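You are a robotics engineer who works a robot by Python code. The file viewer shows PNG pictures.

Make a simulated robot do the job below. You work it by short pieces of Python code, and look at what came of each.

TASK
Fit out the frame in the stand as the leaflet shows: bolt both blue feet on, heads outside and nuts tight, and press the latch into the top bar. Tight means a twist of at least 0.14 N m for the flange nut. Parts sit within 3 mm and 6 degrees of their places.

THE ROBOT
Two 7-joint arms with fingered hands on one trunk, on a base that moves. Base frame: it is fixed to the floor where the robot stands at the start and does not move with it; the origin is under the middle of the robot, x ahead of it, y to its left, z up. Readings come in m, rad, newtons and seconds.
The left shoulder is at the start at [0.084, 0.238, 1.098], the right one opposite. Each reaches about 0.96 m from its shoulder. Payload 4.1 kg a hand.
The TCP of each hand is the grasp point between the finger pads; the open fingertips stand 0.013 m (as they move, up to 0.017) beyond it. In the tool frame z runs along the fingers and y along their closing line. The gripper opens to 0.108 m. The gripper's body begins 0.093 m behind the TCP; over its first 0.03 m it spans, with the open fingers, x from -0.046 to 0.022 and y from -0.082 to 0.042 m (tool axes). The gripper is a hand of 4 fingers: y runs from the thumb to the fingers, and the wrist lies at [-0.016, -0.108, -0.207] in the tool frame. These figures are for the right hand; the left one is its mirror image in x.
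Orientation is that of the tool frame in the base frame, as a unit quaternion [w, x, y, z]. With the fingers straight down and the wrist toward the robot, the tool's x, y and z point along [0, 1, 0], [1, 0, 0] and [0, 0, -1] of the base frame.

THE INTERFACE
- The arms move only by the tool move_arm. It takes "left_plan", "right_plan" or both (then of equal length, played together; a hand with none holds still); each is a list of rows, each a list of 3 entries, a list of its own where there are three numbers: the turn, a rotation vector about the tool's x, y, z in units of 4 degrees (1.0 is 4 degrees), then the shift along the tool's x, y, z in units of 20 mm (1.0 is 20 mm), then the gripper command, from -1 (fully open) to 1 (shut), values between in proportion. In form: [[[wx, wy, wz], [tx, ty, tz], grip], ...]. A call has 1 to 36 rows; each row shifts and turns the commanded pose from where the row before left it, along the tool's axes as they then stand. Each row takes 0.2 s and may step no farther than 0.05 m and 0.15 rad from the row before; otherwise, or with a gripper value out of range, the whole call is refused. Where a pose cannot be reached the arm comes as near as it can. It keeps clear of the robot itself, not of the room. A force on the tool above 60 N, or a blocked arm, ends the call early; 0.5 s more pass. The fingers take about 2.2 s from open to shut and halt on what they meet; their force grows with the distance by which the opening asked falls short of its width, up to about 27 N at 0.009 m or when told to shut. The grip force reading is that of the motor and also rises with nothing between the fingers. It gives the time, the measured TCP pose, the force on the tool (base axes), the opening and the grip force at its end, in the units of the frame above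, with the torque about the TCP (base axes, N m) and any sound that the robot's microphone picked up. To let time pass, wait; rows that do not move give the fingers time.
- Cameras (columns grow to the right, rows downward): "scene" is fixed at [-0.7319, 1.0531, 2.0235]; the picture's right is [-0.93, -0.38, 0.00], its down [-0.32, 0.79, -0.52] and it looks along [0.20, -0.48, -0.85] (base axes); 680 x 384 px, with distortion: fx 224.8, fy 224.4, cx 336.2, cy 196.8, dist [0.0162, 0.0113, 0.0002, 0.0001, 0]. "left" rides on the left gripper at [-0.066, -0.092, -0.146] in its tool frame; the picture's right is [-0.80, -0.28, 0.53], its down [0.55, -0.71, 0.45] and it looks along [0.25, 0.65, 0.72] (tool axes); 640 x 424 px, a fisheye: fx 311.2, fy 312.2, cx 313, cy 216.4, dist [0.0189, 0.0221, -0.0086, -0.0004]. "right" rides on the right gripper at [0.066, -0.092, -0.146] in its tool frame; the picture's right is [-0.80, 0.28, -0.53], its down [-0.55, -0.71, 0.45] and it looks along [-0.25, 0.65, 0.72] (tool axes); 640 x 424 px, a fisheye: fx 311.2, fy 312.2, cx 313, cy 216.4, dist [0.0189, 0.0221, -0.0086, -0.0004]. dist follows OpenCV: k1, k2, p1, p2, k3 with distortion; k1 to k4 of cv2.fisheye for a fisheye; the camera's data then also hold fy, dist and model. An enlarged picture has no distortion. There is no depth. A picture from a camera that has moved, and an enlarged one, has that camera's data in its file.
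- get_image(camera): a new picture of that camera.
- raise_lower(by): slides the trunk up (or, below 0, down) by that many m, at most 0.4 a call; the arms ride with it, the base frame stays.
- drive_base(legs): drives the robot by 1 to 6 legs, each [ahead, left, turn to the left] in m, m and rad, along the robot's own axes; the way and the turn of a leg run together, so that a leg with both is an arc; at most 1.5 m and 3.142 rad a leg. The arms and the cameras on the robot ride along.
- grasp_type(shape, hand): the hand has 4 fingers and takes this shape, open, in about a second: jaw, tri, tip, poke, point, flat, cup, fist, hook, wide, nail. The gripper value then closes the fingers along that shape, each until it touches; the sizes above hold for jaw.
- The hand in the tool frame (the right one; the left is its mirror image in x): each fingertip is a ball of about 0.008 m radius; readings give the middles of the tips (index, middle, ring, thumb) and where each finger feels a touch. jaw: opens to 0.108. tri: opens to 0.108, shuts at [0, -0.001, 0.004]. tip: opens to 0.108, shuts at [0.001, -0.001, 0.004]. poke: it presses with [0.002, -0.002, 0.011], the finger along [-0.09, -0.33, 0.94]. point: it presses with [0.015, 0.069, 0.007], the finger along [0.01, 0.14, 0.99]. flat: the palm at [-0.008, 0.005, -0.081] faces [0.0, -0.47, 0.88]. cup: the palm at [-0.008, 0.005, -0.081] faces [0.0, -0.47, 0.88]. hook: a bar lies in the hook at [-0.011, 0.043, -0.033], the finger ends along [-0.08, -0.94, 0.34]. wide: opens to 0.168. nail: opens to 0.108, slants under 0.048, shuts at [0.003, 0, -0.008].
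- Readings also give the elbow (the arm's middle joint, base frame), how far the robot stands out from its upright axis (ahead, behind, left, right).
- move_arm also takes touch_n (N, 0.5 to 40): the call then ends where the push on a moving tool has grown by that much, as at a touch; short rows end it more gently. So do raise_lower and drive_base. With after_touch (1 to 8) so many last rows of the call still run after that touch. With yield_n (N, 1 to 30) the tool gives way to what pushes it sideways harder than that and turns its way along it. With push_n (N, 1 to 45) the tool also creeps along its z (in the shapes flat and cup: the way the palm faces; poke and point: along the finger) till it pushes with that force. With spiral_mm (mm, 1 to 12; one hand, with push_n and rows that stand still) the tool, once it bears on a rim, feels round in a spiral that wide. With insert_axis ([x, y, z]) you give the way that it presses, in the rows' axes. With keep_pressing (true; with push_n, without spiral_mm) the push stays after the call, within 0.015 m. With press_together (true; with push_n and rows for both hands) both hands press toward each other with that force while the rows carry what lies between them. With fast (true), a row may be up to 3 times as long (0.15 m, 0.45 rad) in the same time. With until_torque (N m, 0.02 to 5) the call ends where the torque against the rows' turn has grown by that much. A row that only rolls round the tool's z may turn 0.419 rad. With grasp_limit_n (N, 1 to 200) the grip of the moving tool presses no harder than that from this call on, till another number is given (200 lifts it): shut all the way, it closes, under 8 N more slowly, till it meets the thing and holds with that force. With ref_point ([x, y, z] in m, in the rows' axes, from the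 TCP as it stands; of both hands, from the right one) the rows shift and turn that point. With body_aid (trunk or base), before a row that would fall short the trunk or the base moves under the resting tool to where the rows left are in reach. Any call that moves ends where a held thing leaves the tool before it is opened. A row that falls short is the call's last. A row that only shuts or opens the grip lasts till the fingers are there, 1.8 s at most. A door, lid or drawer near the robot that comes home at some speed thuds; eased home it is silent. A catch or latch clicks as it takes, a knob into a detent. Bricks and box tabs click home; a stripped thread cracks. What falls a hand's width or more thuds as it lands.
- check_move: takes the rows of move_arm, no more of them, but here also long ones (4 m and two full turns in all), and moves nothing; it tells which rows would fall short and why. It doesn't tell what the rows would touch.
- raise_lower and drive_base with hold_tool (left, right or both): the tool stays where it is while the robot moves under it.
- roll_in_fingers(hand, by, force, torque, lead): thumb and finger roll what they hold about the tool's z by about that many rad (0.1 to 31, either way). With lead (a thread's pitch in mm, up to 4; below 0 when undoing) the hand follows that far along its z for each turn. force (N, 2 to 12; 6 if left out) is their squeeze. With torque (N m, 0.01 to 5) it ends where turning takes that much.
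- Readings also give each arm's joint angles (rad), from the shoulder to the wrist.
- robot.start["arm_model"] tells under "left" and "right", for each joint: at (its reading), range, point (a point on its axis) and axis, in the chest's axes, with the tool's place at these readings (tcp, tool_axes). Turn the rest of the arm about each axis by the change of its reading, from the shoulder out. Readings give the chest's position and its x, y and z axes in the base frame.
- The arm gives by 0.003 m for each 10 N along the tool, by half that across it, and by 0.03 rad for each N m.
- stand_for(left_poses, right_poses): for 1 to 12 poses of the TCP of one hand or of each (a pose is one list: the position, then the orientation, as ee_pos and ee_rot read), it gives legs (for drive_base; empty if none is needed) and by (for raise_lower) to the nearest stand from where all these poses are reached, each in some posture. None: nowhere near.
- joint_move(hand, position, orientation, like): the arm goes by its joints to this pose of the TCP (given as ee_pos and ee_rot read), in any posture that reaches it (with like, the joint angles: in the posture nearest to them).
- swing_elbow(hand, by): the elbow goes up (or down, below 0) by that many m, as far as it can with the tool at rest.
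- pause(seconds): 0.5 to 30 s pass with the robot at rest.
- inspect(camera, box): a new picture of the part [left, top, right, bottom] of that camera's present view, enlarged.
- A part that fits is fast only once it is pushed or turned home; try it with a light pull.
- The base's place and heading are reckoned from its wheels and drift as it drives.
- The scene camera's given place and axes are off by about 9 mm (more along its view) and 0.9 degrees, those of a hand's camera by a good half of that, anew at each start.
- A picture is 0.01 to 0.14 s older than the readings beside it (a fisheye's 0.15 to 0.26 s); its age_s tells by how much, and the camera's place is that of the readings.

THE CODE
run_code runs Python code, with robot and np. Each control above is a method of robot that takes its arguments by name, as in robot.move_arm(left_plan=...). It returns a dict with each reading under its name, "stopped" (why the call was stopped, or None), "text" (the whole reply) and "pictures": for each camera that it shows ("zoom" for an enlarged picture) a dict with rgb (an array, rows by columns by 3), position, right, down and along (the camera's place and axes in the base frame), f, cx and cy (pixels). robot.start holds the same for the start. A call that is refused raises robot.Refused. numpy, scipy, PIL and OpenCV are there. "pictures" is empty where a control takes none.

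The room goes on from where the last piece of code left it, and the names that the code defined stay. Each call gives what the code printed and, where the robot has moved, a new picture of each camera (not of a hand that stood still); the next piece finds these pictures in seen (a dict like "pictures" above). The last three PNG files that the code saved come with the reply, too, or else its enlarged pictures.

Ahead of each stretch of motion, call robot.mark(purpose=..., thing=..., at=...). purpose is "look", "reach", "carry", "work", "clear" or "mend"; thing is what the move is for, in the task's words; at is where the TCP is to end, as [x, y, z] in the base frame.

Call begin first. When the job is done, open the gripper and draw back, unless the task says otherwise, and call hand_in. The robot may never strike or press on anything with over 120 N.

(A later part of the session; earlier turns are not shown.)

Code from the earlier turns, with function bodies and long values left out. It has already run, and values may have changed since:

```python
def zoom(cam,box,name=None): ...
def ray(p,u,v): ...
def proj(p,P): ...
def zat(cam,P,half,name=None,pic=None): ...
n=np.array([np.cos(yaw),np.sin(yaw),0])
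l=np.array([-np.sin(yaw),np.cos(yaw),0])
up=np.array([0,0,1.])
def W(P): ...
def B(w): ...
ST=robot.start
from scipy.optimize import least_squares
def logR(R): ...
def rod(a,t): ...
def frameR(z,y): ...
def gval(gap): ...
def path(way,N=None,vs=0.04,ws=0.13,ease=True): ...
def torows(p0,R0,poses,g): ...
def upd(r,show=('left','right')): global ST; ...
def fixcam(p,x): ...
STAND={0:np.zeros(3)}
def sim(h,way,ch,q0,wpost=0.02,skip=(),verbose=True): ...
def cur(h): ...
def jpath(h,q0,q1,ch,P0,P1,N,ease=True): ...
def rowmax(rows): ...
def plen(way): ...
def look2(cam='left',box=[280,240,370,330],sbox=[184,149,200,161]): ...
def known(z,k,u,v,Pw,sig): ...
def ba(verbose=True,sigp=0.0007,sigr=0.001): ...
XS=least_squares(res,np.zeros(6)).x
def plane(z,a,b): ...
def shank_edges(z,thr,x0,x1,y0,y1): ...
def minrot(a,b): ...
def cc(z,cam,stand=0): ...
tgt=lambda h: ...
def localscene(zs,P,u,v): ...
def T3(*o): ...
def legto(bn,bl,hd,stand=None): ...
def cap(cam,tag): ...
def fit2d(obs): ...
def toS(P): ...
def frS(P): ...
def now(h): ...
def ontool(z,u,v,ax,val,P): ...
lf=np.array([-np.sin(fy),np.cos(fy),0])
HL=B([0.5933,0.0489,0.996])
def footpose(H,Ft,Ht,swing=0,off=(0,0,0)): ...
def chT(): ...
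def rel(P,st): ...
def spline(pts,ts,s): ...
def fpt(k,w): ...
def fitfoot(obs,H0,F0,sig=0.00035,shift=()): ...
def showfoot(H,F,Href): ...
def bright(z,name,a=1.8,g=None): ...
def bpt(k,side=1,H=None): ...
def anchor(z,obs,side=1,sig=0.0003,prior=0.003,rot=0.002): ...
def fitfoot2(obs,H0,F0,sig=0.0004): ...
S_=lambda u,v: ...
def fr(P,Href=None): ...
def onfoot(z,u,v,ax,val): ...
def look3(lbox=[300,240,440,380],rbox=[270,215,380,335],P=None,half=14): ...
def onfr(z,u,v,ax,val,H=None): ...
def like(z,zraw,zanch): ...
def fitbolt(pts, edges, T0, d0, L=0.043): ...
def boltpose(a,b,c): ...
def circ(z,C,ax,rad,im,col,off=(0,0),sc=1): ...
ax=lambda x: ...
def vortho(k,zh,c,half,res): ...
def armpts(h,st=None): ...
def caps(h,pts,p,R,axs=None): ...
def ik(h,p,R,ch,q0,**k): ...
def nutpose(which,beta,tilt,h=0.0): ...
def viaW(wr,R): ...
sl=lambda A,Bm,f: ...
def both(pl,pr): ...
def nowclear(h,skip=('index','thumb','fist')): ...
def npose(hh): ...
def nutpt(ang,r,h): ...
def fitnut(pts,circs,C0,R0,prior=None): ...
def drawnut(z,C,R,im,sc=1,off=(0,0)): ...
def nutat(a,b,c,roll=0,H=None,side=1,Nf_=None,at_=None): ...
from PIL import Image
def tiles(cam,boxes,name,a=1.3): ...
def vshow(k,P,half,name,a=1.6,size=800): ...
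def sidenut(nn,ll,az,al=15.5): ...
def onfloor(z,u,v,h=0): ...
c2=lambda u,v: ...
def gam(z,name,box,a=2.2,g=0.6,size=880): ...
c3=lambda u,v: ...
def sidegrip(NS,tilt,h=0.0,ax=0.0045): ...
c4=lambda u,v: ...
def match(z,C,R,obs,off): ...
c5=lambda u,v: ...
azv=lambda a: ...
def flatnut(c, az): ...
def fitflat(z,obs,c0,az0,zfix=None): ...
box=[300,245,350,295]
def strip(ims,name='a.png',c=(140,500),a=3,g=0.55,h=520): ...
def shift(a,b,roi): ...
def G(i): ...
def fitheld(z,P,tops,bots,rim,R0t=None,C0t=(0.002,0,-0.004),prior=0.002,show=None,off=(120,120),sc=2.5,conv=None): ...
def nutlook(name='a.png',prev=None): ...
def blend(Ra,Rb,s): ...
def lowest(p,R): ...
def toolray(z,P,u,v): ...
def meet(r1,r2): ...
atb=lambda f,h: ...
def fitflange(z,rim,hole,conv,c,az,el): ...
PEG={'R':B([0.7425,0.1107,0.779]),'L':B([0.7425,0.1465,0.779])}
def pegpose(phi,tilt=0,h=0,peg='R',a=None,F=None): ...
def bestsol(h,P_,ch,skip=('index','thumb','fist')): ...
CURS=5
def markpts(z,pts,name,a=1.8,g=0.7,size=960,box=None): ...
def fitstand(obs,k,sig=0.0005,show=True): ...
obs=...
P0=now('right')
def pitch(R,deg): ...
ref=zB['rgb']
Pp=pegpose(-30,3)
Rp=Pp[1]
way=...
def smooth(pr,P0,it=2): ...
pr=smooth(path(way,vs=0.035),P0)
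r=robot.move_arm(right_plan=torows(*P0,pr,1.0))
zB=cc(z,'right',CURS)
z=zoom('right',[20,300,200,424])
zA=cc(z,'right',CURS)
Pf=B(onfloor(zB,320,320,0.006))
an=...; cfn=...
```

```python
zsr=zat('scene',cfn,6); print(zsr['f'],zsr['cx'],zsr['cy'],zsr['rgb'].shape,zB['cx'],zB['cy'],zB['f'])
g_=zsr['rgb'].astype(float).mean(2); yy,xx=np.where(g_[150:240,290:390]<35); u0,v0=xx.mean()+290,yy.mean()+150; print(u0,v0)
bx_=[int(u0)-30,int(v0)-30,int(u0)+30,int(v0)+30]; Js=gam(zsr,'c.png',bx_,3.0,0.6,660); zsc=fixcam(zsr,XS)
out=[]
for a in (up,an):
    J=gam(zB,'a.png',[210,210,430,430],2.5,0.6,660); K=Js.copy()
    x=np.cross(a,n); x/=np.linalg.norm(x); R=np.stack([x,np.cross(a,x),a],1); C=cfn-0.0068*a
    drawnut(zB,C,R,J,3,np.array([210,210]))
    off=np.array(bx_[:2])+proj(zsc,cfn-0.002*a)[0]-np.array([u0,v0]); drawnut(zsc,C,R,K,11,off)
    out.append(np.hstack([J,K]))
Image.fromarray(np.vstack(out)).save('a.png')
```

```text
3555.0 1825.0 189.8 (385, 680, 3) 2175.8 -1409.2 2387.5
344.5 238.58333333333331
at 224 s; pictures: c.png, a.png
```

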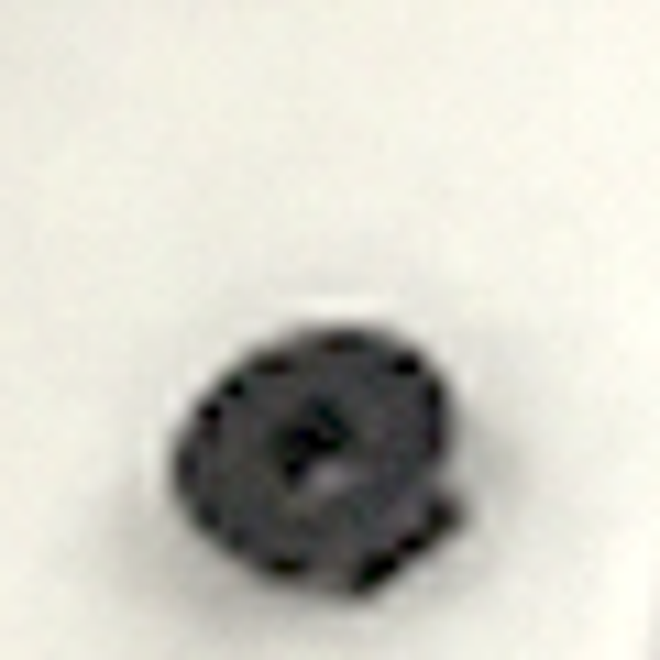

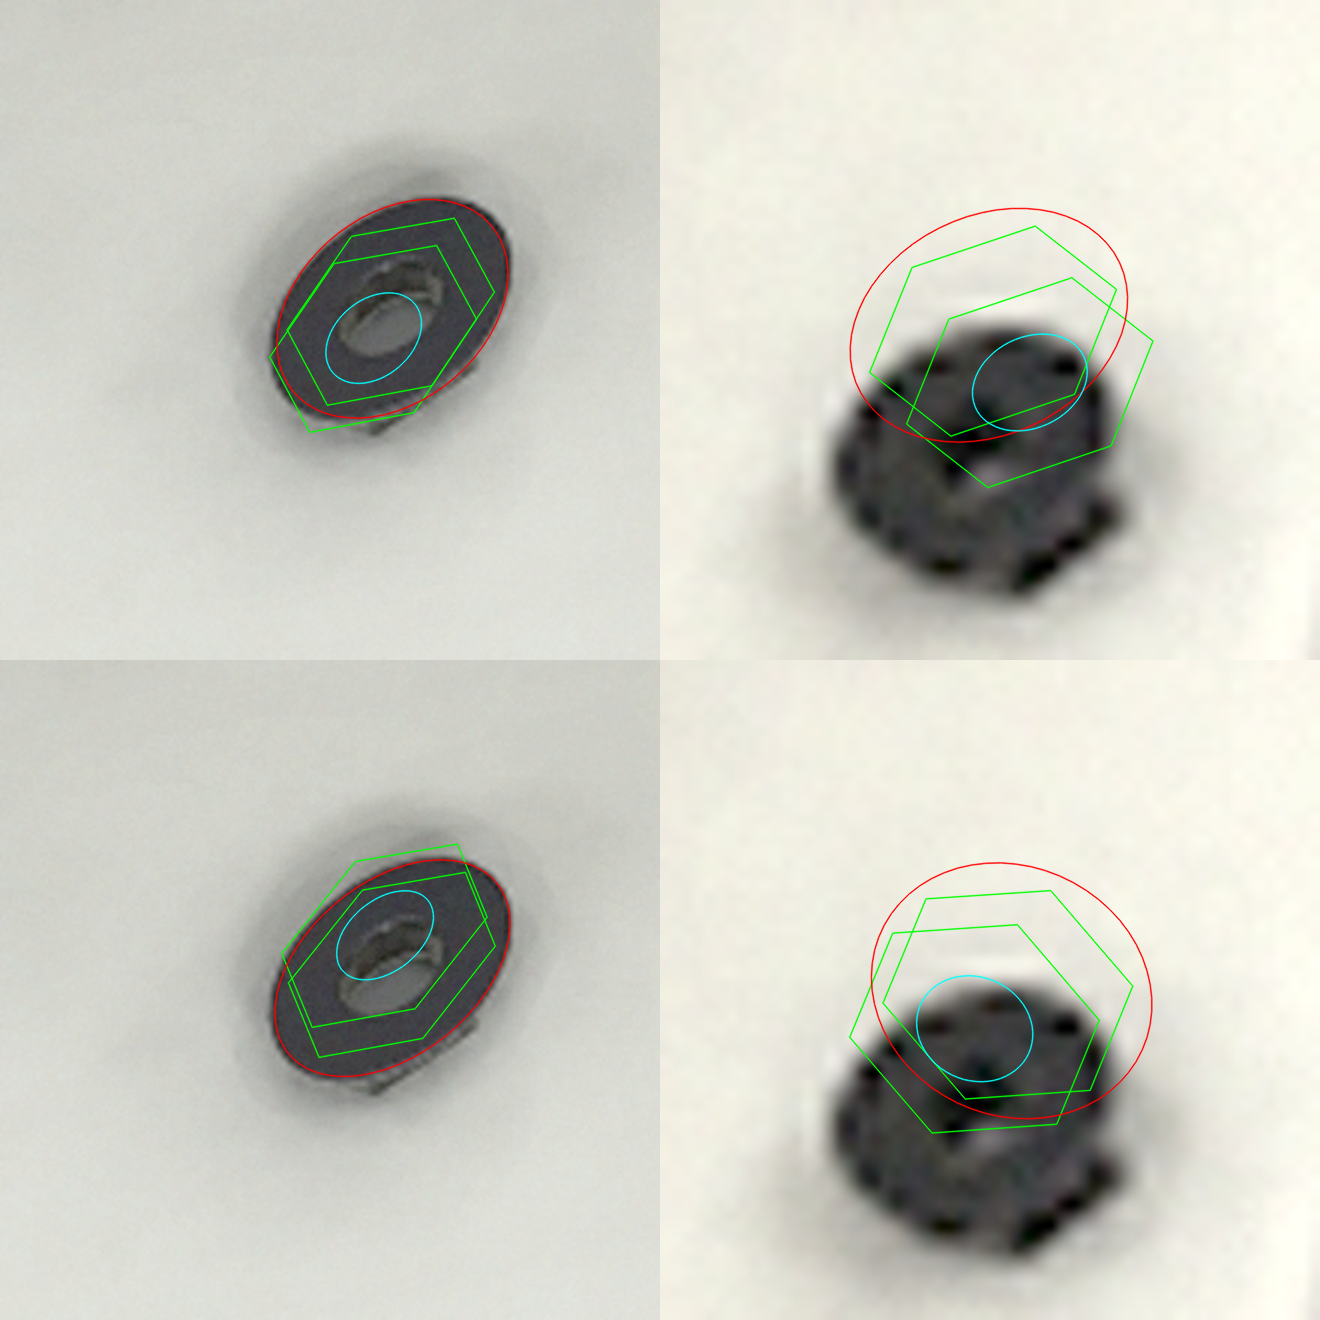

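```python
NUTF=cfn.copy()
z=zoom('right',[205,55,295,145]); zH=z; zA=cc(z,'right',CURS)
markpts(zA,{'pegR':PEG['R']+0.006*up,'pegL':PEG['L']+0.006*up,'nutL':B([0.7354,0.1586,0.7758]),'boltB':B([0.743,0.1848,0.8077])},'a.png',1.5,0.8)
z=zoom('right',[510,0,590,80]); zK=z; zA2=cc(z,'right',CURS)
markpts(zA2,{k:bpt(k) for k in ('a','b','ab','bb','kf')}|{'head':HL+0.02*lf},'b.png',2.2,0.7)
z=zoom('right',[110,15,190,95]); zLatch=z; gam(z,'c.png',[0,0,640,640],1.6,0.8,960);
```

```text
at 224 s; pictures: a.png, b.png, c.png
```

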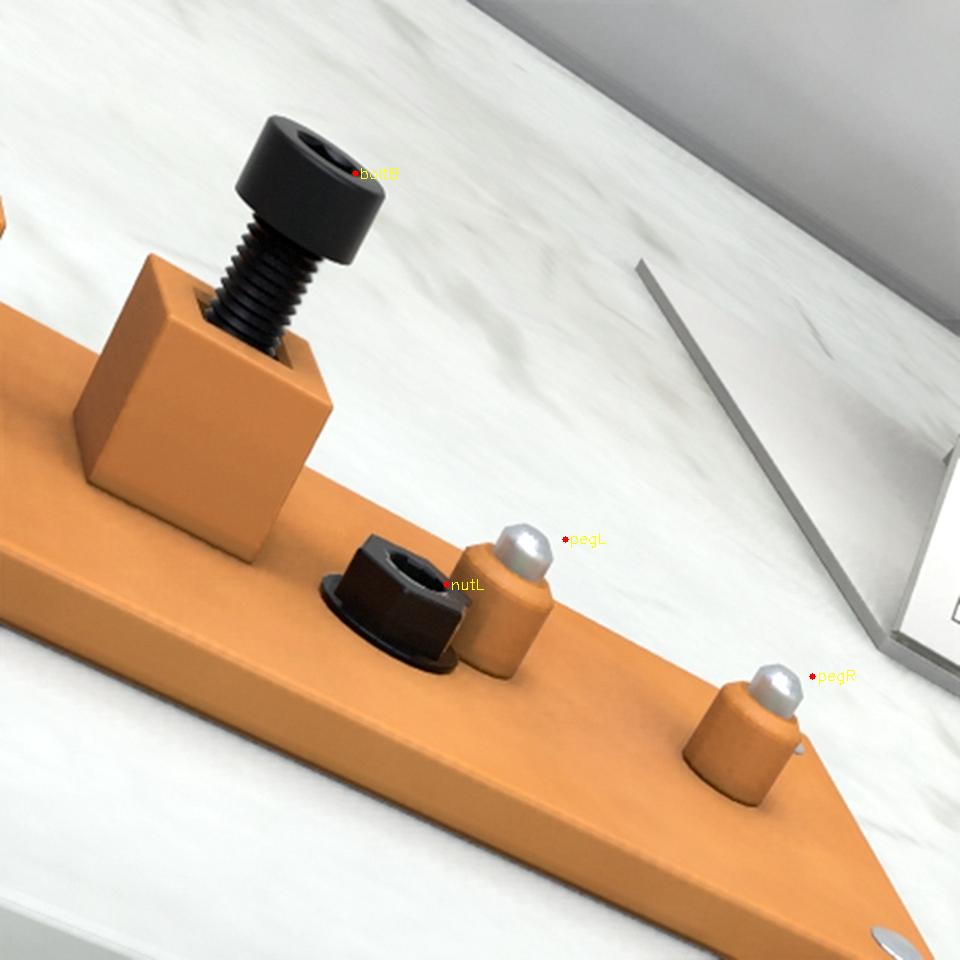

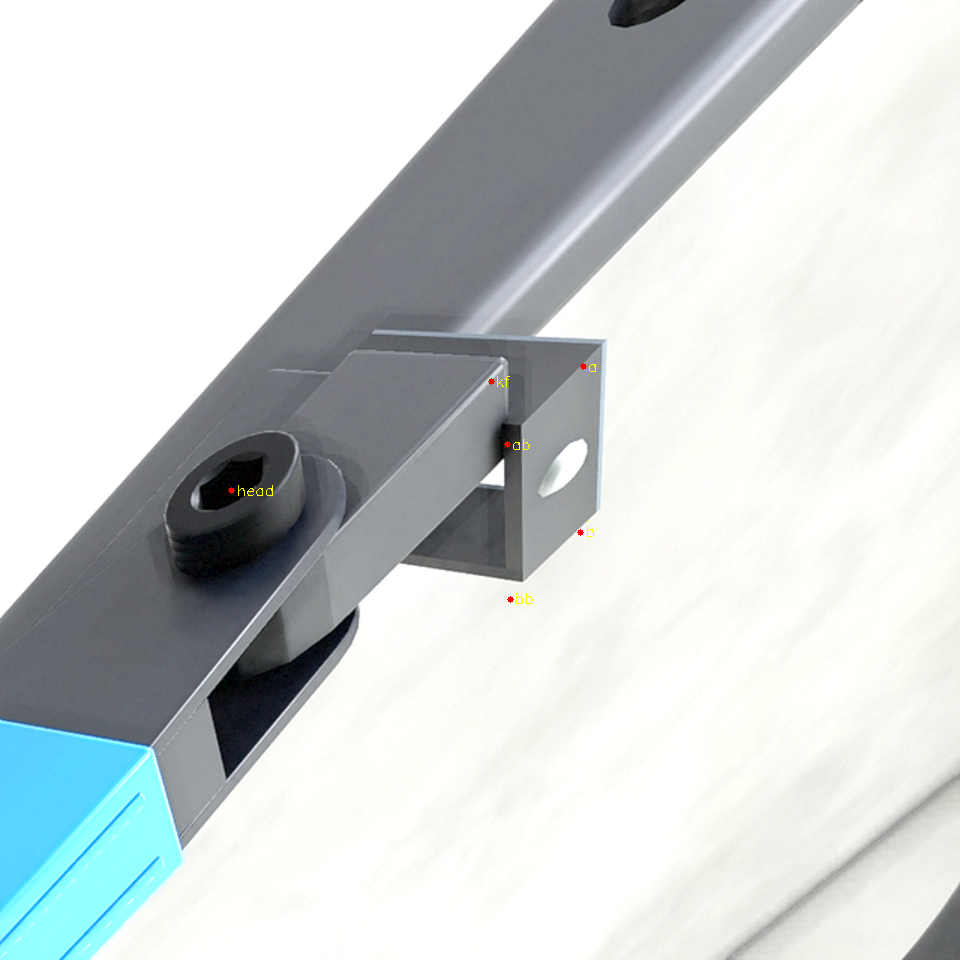

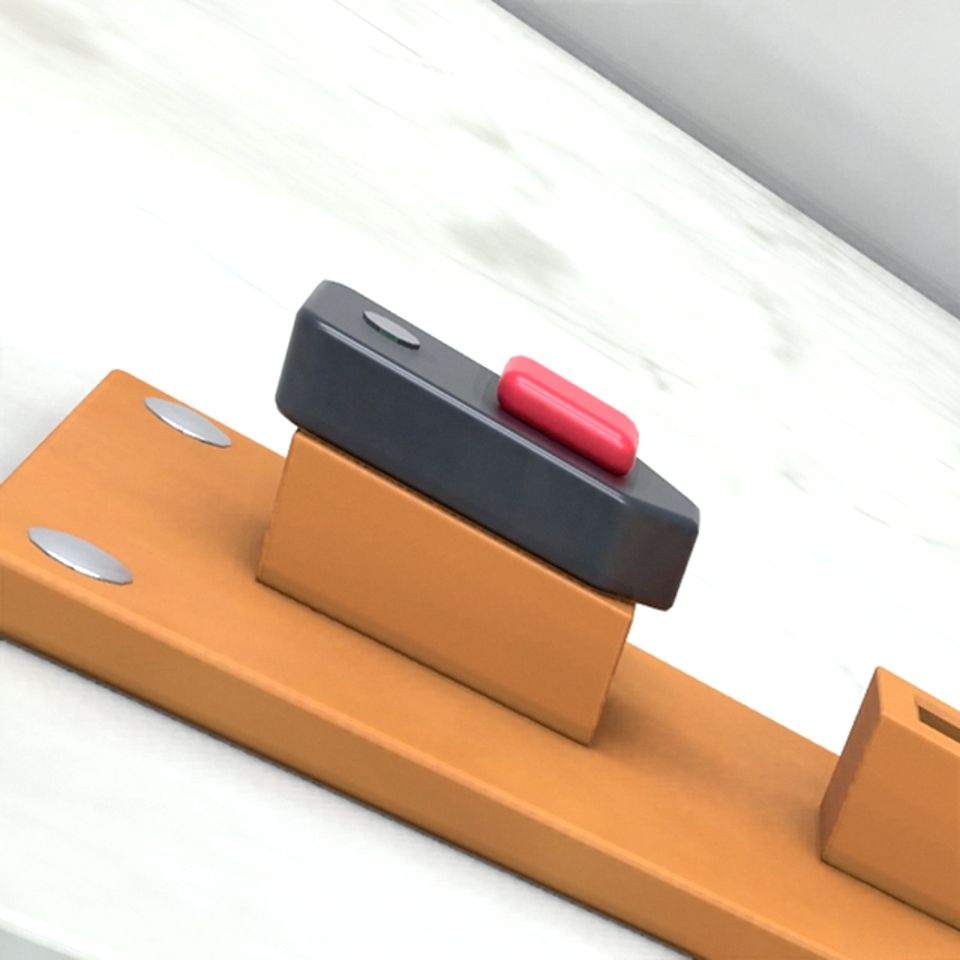

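```python
obs2=obs+[(zK,'right',bpt(k),*c5(*p),1) for k,p in {'a':(606,341),'b':(601,510),'ab':(521,423),'bb':(523,581),'kf':(505,357)}.items()]
obs2+=[(zH,'right',B([0.743,0.1848,0.8077]),*c5(328,155),0.7),(zH,'right',B([0.7354,0.1586,0.7758]),*c5(415,571),0.7)]
STAND[5]=fitstand(obs2,5)
zA=cc(zH,'right',5)
for nm,p in (('pinL top',(527,527)),('pinR top',(781,667))):
    o,d=ray(zA,*c5(*p)); o=W(o); d=W(d); print(nm,(o+d*(0.7425-o[0])/d[0]).round(4))
for nm,p in (('pedL top centre',(508,573)),('pedL base front',(478,668))):
    o,d=ray(zA,*c5(*p)); o=W(o); d=W(d); print(nm,(o+d*((0.7425 if 'top' in nm else 0.7378)-o[0])/d[0]).round(4))
P0=now('right'); print(W(P0[0]))
NL=B([0.7354,0.1586,0.7758])
def nailpose(top,phi,roll=0,h=0):
    R=frameR(-up,azv(phi))@rod(np.array([0,0,1.]),np.radians(2.0))@rod(np.array([1.,0,0]),np.radians(-4.0))@rod(np.array([0,1.,0]),np.radians(roll))
    return top+(h-0.0068)*up-R@np.array([0.002,-0.0008,0.0008]),R
for phi,roll in ((0,0),(0,-5),(-8,0),(-12,0)):
    Ph=nailpose(NL,phi,roll,0.028); way=[P0,(B([0.56,0.17,0.83]),P0[1]),(B([0.67,0.165,0.835]),blend(P0[1],Ph[1],0.6)),Ph,nailpose(NL,phi,roll),nailpose(PEG['L']+0.007*up,phi,roll)]
    print(phi,roll,end=' '); sim('right',way,chT(),ST['right_joint angles'],wpost=0,skip=('index','thumb','fist'))
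```

```text
stand [ 0.0154  0.0074 -0.0216] res mm [1.3 0.9 0.9 0.5 0.4 0.7 0.5 0.8 0.7 0.9 0.7 0.7 0.7 0.5 0.7 0.7 0.2 0.2 0.2 0.5 0.5]
pinL top [0.7425 0.1479 0.7845]
pinR top [0.7425 0.1119 0.7845]
pedL top centre [0.7425 0.1472 0.7787]
pedL base front [0.7378 0.1465 0.7685]
[0.5288 0.1389 0.77  ]
0 0 right err 0.000 margin 0.13 q [ 0.75  0.03 -0.42  1.46 -0.04 -1.5   0.64] elbow [ 0.35 -0.    0.82] (np.float64(0.009), 'wrist', 'headL', [0.74, 0.14, 0.78])
0 -5 right err 0.000 margin 0.12 q [ 0.77  0.02 -0.46  1.43 -0.1  -1.53  0.63] elbow [0.36 0.   0.83] (np.float64(0.026), 'palm', 'sockB', [0.74, 0.16, 0.78])
-8 0 right err 0.000 margin 0.12 q [ 0.76 -0.01 -0.41  1.42 -0.15 -1.54  0.75] elbow [0.35 0.01 0.83] (np.float64(0.024), 'wrist', 'headL', [0.74, 0.14, 0.78])
-12 0 right err 0.000 margin 0.12 q [ 0.76 -0.03 -0.41  1.4  -0.2  -1.56  0.81] elbow [0.35 0.02 0.83] (np.float64(0.028), 'palm', 'sockB', [0.74, 0.16, 0.78])
at 224 s; pictures: none, as the robot has not moved
```

```python
Ph=nailpose(NL,0,-3,0.02); way=[P0,(B([0.56,0.165,0.825]),P0[1]),(B([0.67,0.162,0.83]),blend(P0[1],Ph[1],0.7)),(Ph[0]+0.012*up-0.008*n,Ph[1]),Ph]
pr=smooth(path(way,vs=0.035),P0,1); N=len(pr); g=gval(0.026)
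robot.mark(purpose='reach',thing='second flange nut',at=[float(x) for x in nailpose(NL,0,-3)[0]])
r=robot.move_arm(right_plan=torows(*P0,pr,np.linspace(0.9,g,4).tolist()+[g]*(N-4)),grasp_limit_n=5); upd(r,show=('right',)); print(ST['right_fingertips'],nowclear('right'))
P=now('right'); z=zoom('right',[275,235,355,315]); zB=cc(z,'right',CURS); J=gam(zB,'a.png',[0,0,640,640],1.8,0.6,960); drawnut(zB,*flatnut(NL,-22),J,1.5); circ(zB,B([0.7425,0.147,0.7787]),up,0.0045,J,(0,0,255),(0,0),1.5); Image.fromarray(J).save('a.png')
```

```text
t 226.6 stopped: None
right W [0.7162 0.1685 0.7897] F(W) [-0.5396 -1.3072 -0.4   ] T(W) [0.0219 0.0048 0.01  ] gap 0.0253 gf 0.0 elbowW [ 0.3668 -0.0525  0.8572] q [0.841, 0.218, -0.705, 1.538, 0.138, -1.56, 0.899]
  > right joints allow a turn about the tool's z of: [1.745, -2.269]
[[0.0008, 0.0207, -0.0068], [-0.0099, -0.0041, -0.0514], [-0.0273, -0.008, -0.0601], [0.0001, -0.0216, -0.0093]] (np.float64(0.03), 'wrist', 'headL')
at 227 s; pictures: scene, right, a.png
```

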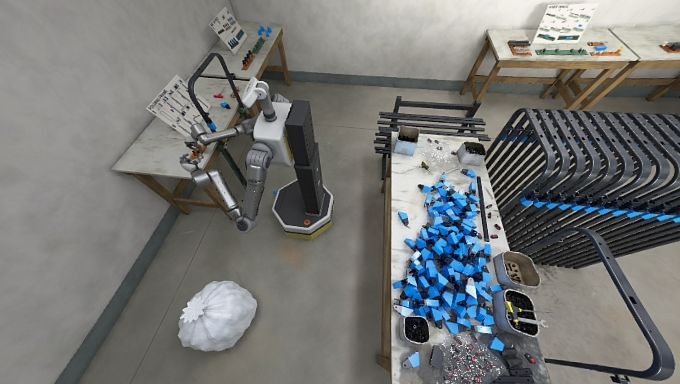

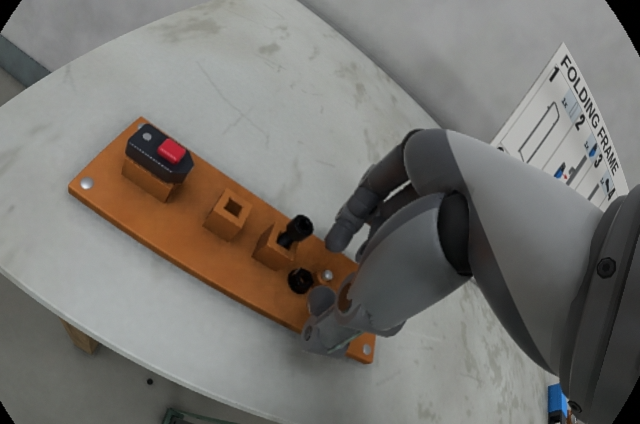

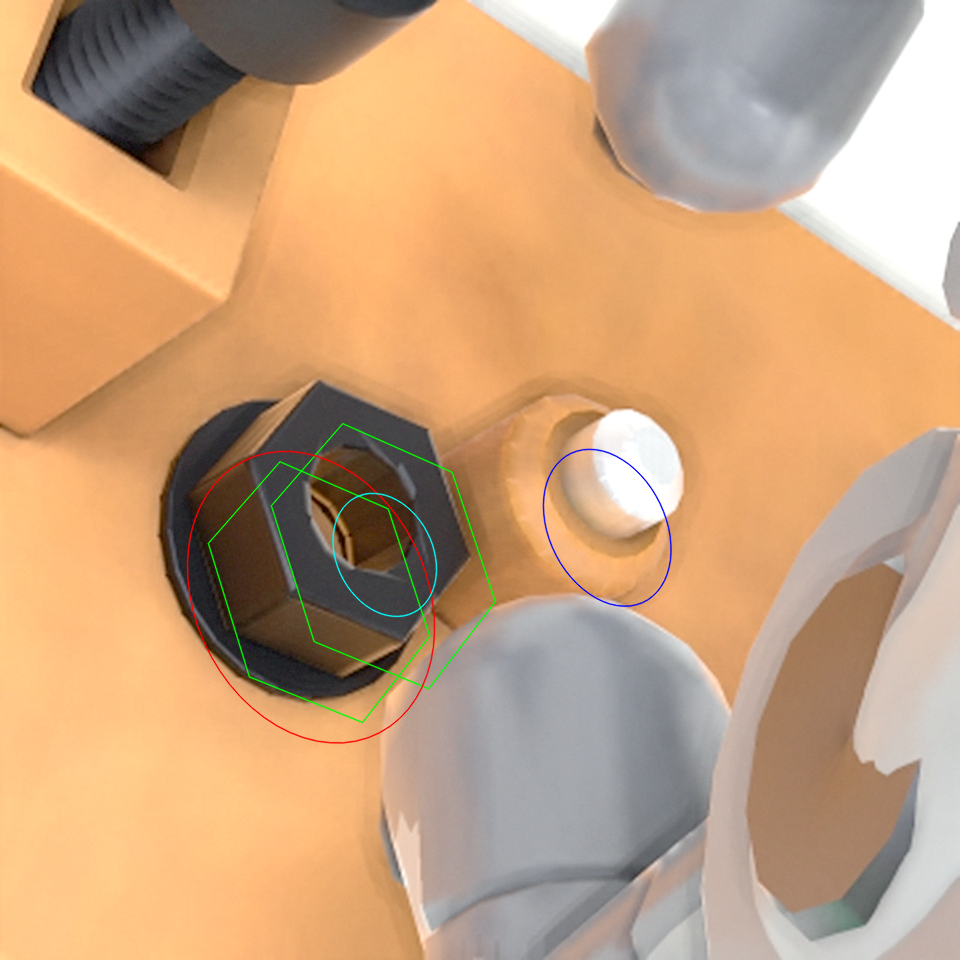

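```python
print(cap('right','above nut L'))
c0=B(onfloor(zB,*c5(361,511),0.7758))
C6,R6,az6=fitflat(zB,[(*c5(*p),0) for p in [(321,380),(429,430),(471,558),(404,640),(292,592),(250,461)]]+[(*c5(341,676),0.006),(*c5(226,628),0.006),(*c5(191,494),0.006)],c0,-22,zfix=0.7758)
dz=C6[2]-0.7758
pin=B(onfloor(zB,*c5(640,463),0.7843+dz)); print('pin top',W(pin),'rel nut',W(pin-C6)*1000)
ped=B(onfloor(zB,*c5(585,490),0.7787+dz)); print('ped',W(ped),W(ped-C6)*1000)
bB=B(onfloor(cc(robot.get_image(camera='right')['pictures']['right'],'right',CURS),303,226,0.8077+dz)); print(W(bB))
```

```text
18
res [ 0.5 -0.2  0.9 -0.2  0.5 -0.3  0.2  1.  -0.9  0.5 -0.2 -1.6 -0.5 -0.5  1.3 -0.  -1.6  1.4 -1.5]
nut top [0.7379 0.1601 0.7747] corner az -22.581883638927643
pin top [0.7439 0.1487 0.7832] rel nut [  6.0511 -11.3881   8.5   ]
ped [0.7446 0.1483 0.7776] [  6.75   -11.7842   2.9   ]
[0.7447 0.1865 0.8066]
at 227 s; pictures: 837_zoom.png, 838_zoom.png, 839_zoom.png
```

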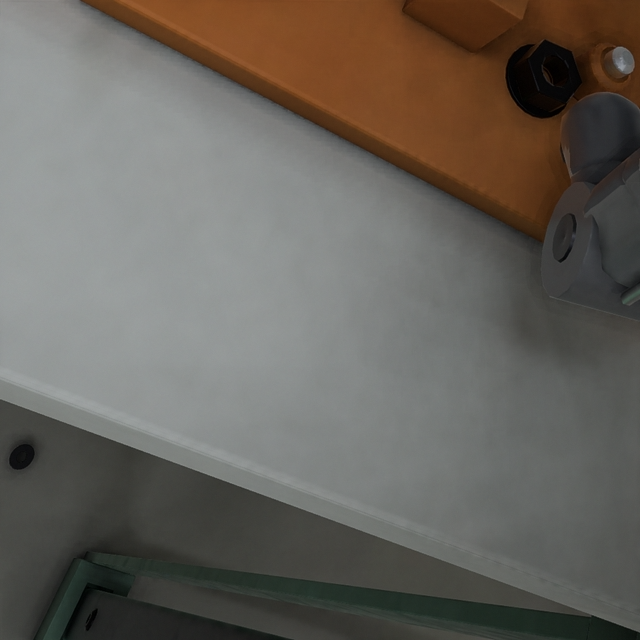

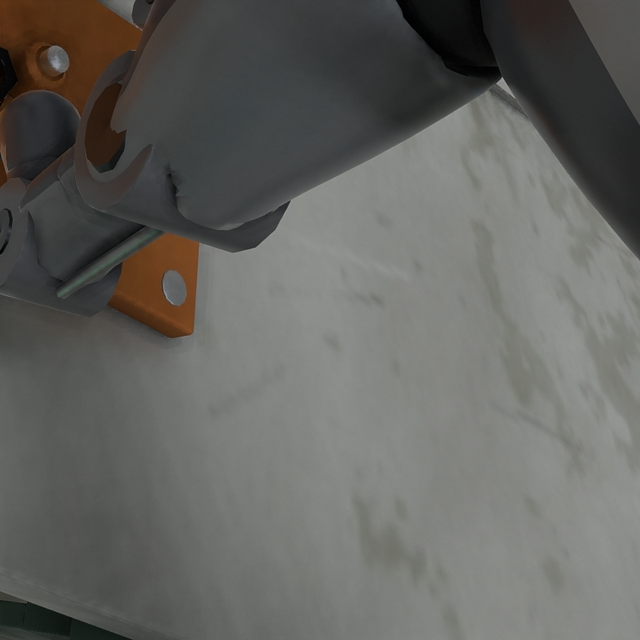

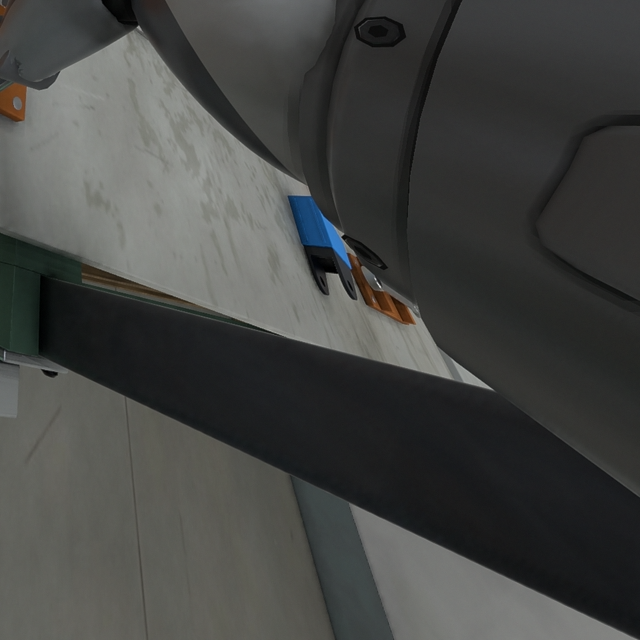

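```python
P0=now('right'); Pg=nailpose(C6,-3,-2); print((Pg[0]-P0[0])*1000,np.degrees(logR(P0[1].T@Pg[1])))
g=gval(0.025)
pr=[(Pg[0]+0.018*up,blend(P0[1],Pg[1],0.6)),(Pg[0]+0.013*up,Pg[1])]+[(Pg[0]+h*up,Pg[1]) for h in (0.009,0.005,0.003,0.001,-0.001,-0.003)]
r=robot.move_arm(right_plan=torows(*P0,pr,g),touch_n=2.5); upd(r,show=('right',)); print(ST['right_fingertips'])
P=now('right'); z=zoom('right',[285,230,365,310]); zB=cc(z,'right',CURS); J=gam(zB,'a.png',[0,0,640,640],1.8,0.6,960); print(W(P[0]))
```

```text
[  1.6976   2.4308 -20.5739] [0.2247 0.738  2.921 ]
t 228.8 stopped: stopped in row 8 (right hand): the force on the tool changed by as much as was asked; the commanded pose now lies on the row's line, as far along as the tool got
right W [0.7179 0.1709 0.7708] F(W) [0.8493 0.0931 0.2   ] T(W) [-0.0072  0.0122 -0.01  ] gap 0.0257 gf 0.0 elbowW [ 0.3613 -0.0467  0.8494] q [0.824, 0.197, -0.714, 1.491, 0.105, -1.534, 0.941]
  > right_touch: [-, -, -, [0.0051, -0.0161, -0.0001]]
  > right joints allow a turn about the tool's z of: [1.571, -2.094]
  > stopped in row 8 (right hand): the force on the tool changed by as much as was asked; the commanded pose now lies on the row's line, as far along as the tool got
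[[0.0008, 0.0207, -0.0068], [-0.0099, -0.0041, -0.0514], [-0.0273, -0.008, -0.0601], [0.0, -0.0219, -0.0091]]
[0.7376 0.1587 0.7698]
at 229 s; pictures: scene, right, a.png
```

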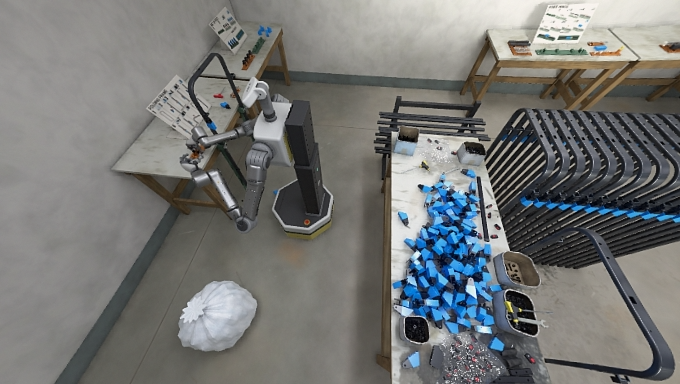

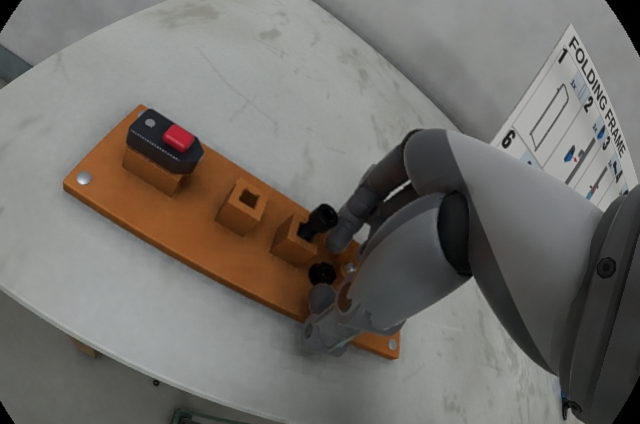

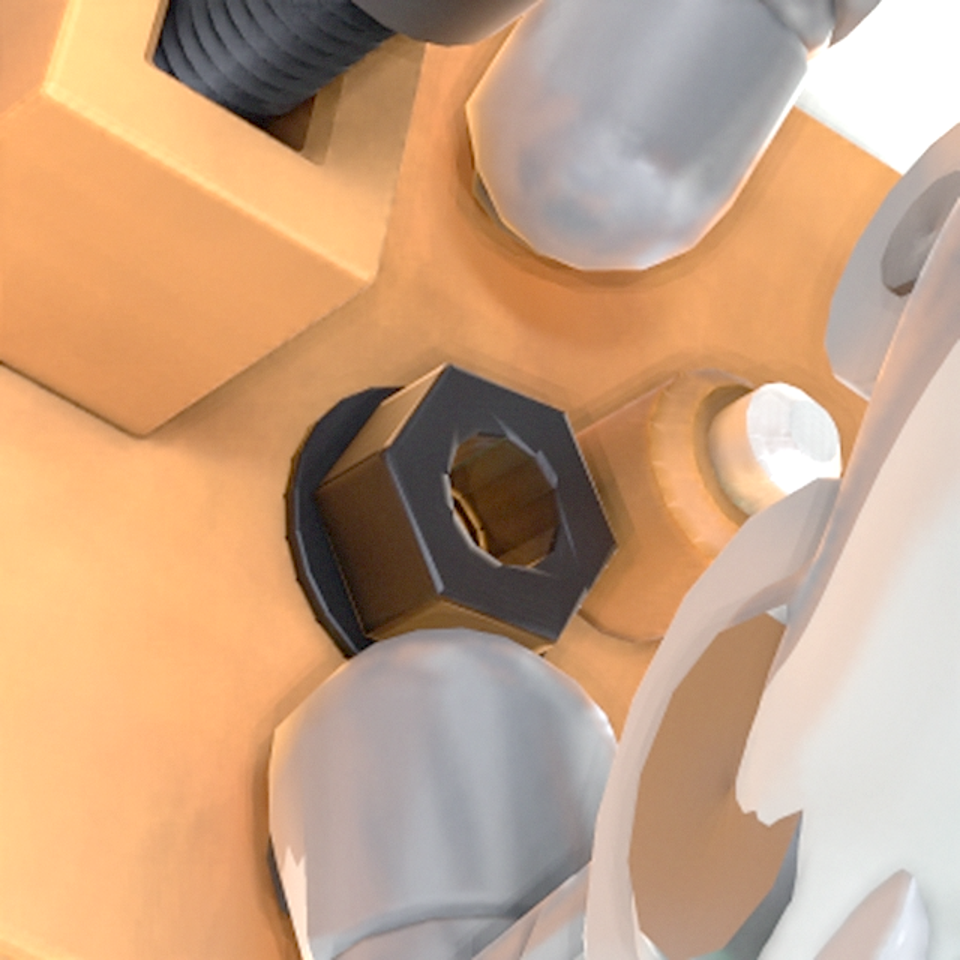

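```python
print('nut top in tool',(ontool(zB,*c5(503,501),2,-0.0059,P)*1000).round(1))
PNUT0=P; NLtop=P[0]+P[1]@ontool(zB,*c5(503,501),2,-0.0059,P); print(W(NLtop))
r=robot.move_arm(right_plan=[[[0,0,0],[0,0,0],1.0]],grasp_limit_n=4,push_n=3); upd(r,show=('right',)); print(ST['right_fingertips'])
P=now('right'); z=zoom('right',box); zB=cc(z,'right',CURS); J=gam(zB,'a.png',[120,120,520,520],2.0,0.55,1000)
```

```text
nut top in tool [ 1.5 -1.1 -5.9]
[0.7362 0.1605 0.7755]
t 230.4 stopped: None
right W [0.7177 0.1712 0.7705] F(W) [-1.0431 -0.0437  3.7   ] T(W) [0.0219 0.0048 0.01  ] gap 0.0104 gf 4.2 elbowW [ 0.3613 -0.0467  0.8494] q [0.822, 0.195, -0.714, 1.489, 0.103, -1.531, 0.941]
  > right_touch: [[0.0025, 0.0063, -0.006], -, -, [0.0016, -0.0083, -0.0048]]
  > right joints allow a turn about the tool's z of: [1.571, -2.094]
[[0.0027, 0.0103, -0.0077], [-0.0086, -0.004, -0.0583], [-0.0263, -0.007, -0.0659], [0.0011, -0.0129, -0.0088]]
at 230 s; pictures: scene, right, a.png
```

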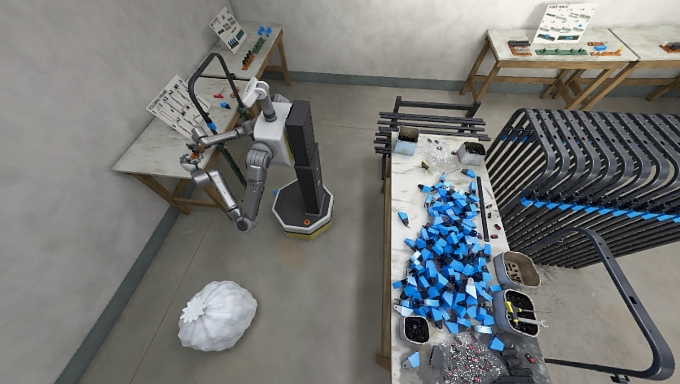

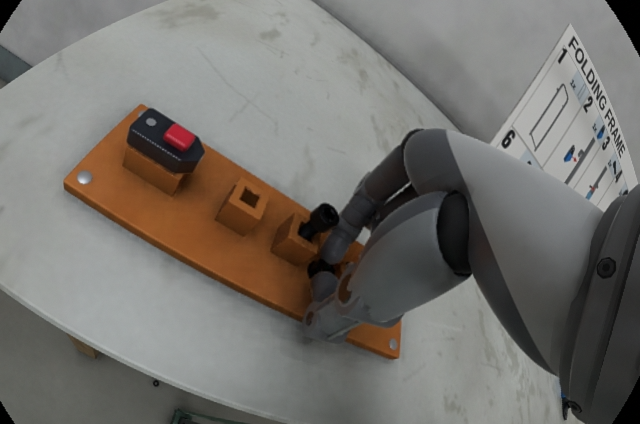

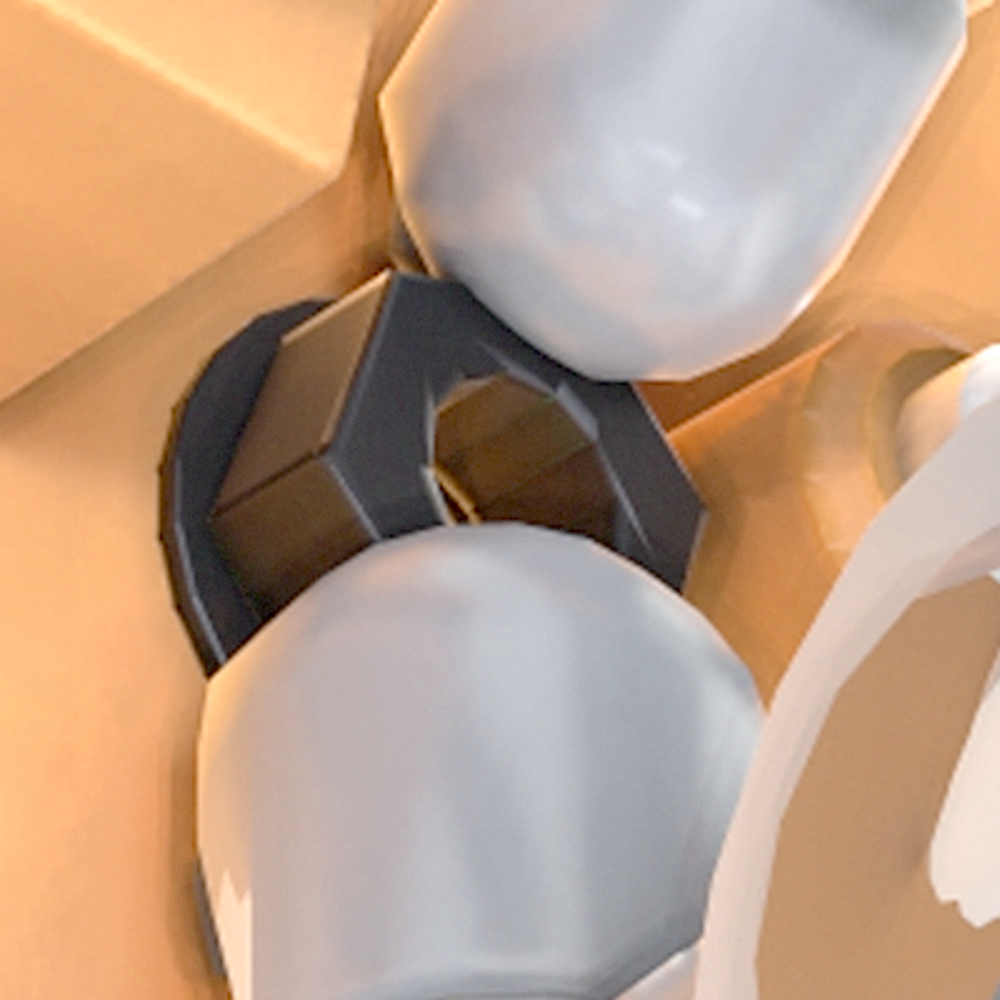

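```python
P0=P; dpeg=B([0.0065,-0.0117,0]); PEGL=NLtop+dpeg+0.0029*up
pr=[(P0[0]+0.008*up-0.0005*l,P0[1]),(P0[0]+0.016*up,P0[1]),(P0[0]+0.0215*up+0.35*dpeg,P0[1]),(P0[0]+0.022*up+dpeg,P0[1])]
robot.mark(purpose='carry',thing='second flange nut (onto its peg for a fingertip grip)',at=[float(x) for x in P0[0]+dpeg+0.011*up])
r=robot.move_arm(right_plan=torows(*P0,pr,1.0)); upd(r,show=('right',)); print(ST['right_fingertips'])
P=now('right'); z=zoom('right',[285,245,345,305]); zB=cc(z,'right',CURS); J=gam(zB,'a.png',[0,0,640,640],2.0,0.55,960); circ(zB,PEGL,up,0.005,J,(0,0,255),(0,0),1.5); Image.fromarray(J).save('a.png')
```

```text
t 231.7 stopped: None
right W [0.724  0.1602 0.7907] F(W) [ 0.4161  0.8227 -0.2   ] T(W) [ 0.046 -0.022  0.01 ] gap 0.0067 gf 2.9 elbowW [ 0.3745 -0.0575  0.8623] q [0.857, 0.234, -0.707, 1.511, 0.154, -1.557, 0.935]
  > right_touch: [[0.0059, 0.0066, -0.0002], -, -, [0.0048, -0.006, -0.0011]]
  > right joints allow a turn about the tool's z of: [1.571, -2.094]
[[0.0034, 0.0098, -0.0076], [-0.0086, -0.004, -0.0583], [-0.0263, -0.007, -0.0659], [0.0025, -0.0112, -0.0086]]
at 232 s; pictures: scene, right, a.png
```

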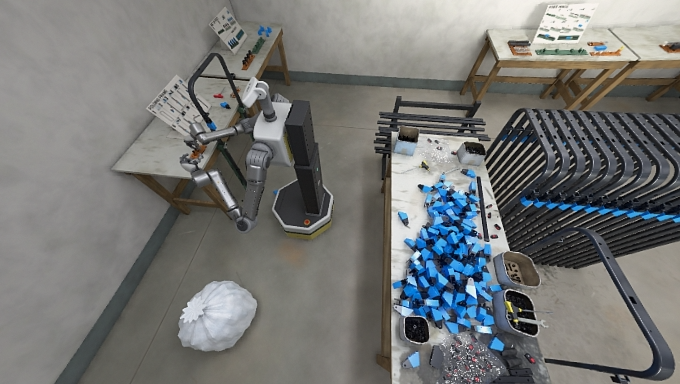

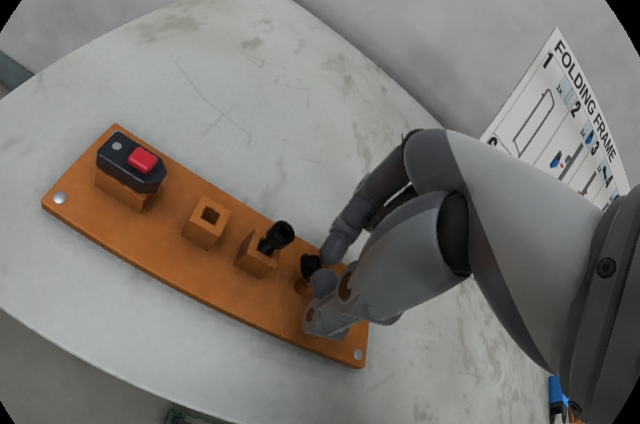

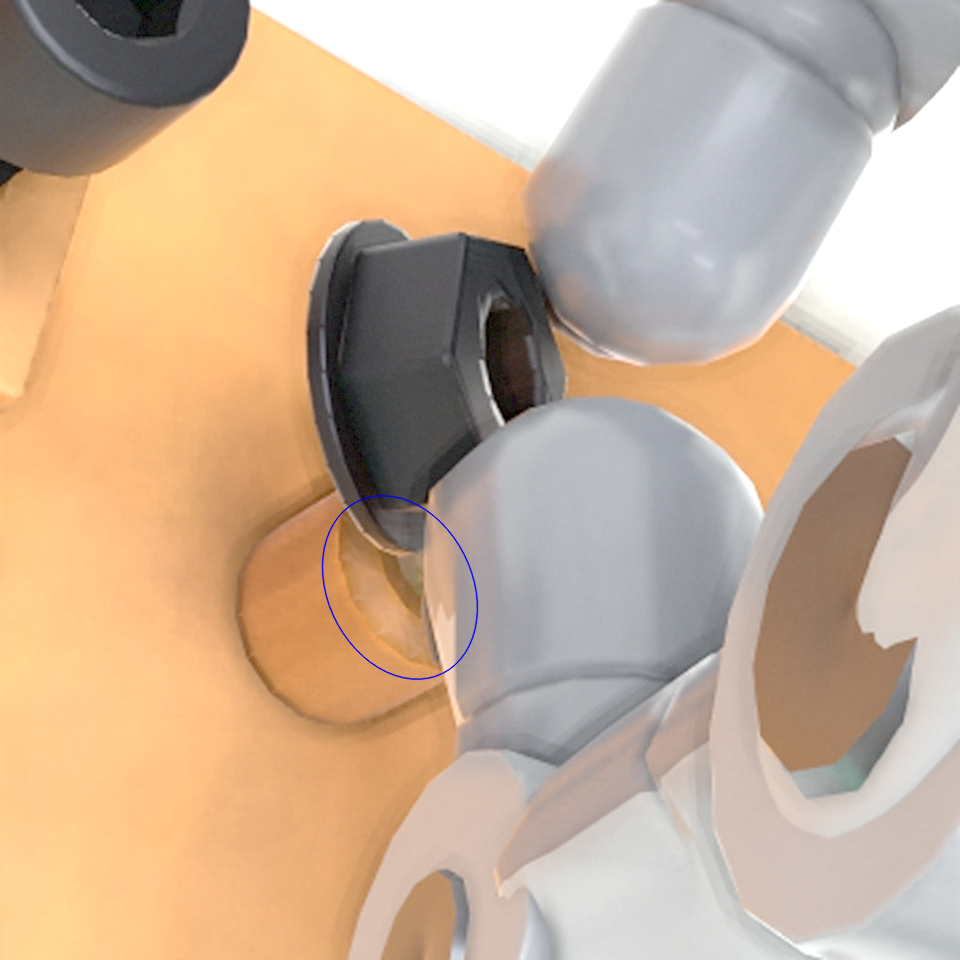

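```python
Rt0=rod(np.array([0,1.,0]),np.radians(25))@np.array([[0,-1,0],[1,0,0],[0,0,1.]])
C0=P[0]+P[1]@ontool(zB,*c5(513,360),2,0.0,P); R0_=P[1]@Rt0
pts=match(zB,C0,R0_,[(*c5(463,234),0),(*c5(449,358),0),(*c5(522,248),0),(*c5(566,385),0),(*c5(358,250),0.006),(*c5(338,367),0.006)],np.zeros(2)); print([p[3].round(4) for p in pts])
C9,R9=fitnut(pts,[(zB,*c5(*p),0.0084,0.0068) for p in [(350,224),(313,280),(308,350),(330,470),(380,545)]],C0,R0_)
print('top tool',(P[1].T@(C9-P[0])*1000).round(1),'axis',(P[1].T@R9[:,2]).round(2),'W axis',W(R9[:,2]).round(2))
J=gam(zB,'a.png',[0,0,640,640],2.0,0.55,960); drawnut(zB,C9,R9,J,1.5)
# the peg from its base outline
def fp(x):
    c=PEGL+x*1e-3; c2_=c-0.0097*up; r=[]
    for p in [(238,610),(260,680),(300,715),(350,723),(250,555)]:
        o,d=ray(zB,*c5(*p)); X=o+d*(c2_[2]-o[2])/d[2]; r.append((np.linalg.norm(X-c2_)-0.0052)/0.0002)
    for p in [(338,540),(350,595),(385,640),(425,662)]:
        o,d=ray(zB,*c5(*p)); X=o+d*(c[2]-0.001-o[2])/d[2]; r.append((np.linalg.norm(X-c+0.001*up)-0.0052)/0.0002)
    return np.r_[r,x[2]/0.5]
s=least_squares(fp,np.zeros(3)); print(s.x,s.fun.round(1)); PG=PEGL+s.x*1e-3
circ(zB,PG-0.0097*up,up,0.0052,J,(0,0,255),(0,0),1.5); circ(zB,PG+0.005*up,up,0.0028,J,(255,0,255),(0,0),1.5); Image.fromarray(J).save('a.png')
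print('flange centre rel pedestal top',W(C9+0.0068*R9[:,2]-PG)*1000,'top',W(C9-PG)*1000)
```

```text
[array([ 0.0037, -0.0064,  0.    ]), array([-0.0037, -0.0064,  0.    ]), array([0.0074, 0.    , 0.    ]), array([0.0037, 0.0064, 0.    ]), array([ 0.0037, -0.0064,  0.006 ]), array([-0.0037, -0.0064,  0.006 ])]
res [ 0.3 -0.1  0.3  0.2  1.5 -0.4 -0.3 -0.8 -0.   0.4  1.2 -0.1 -0.1  0.  -0.1 -1.   0.2 -0.9  0.2  1.1  0.5  0.2 -0.1 -1.1  0.4  1.   0.2  0.3  0.2]
top tool [ 7.2  1.9 -3.2] axis [ 0.52 -0.14  0.84] W axis [-0.05  0.49 -0.87]
[ 1.5661 -0.4379  0.5751] [ 1.7  2.7  2.5  2.1  2.  -1.6 -2.9 -3.1 -1.4  1.2]
flange centre rel pedestal top [2.6138 9.5086 8.9202] top [ 2.9412  6.1468 14.8221]
at 232 s; pictures: a.png
```

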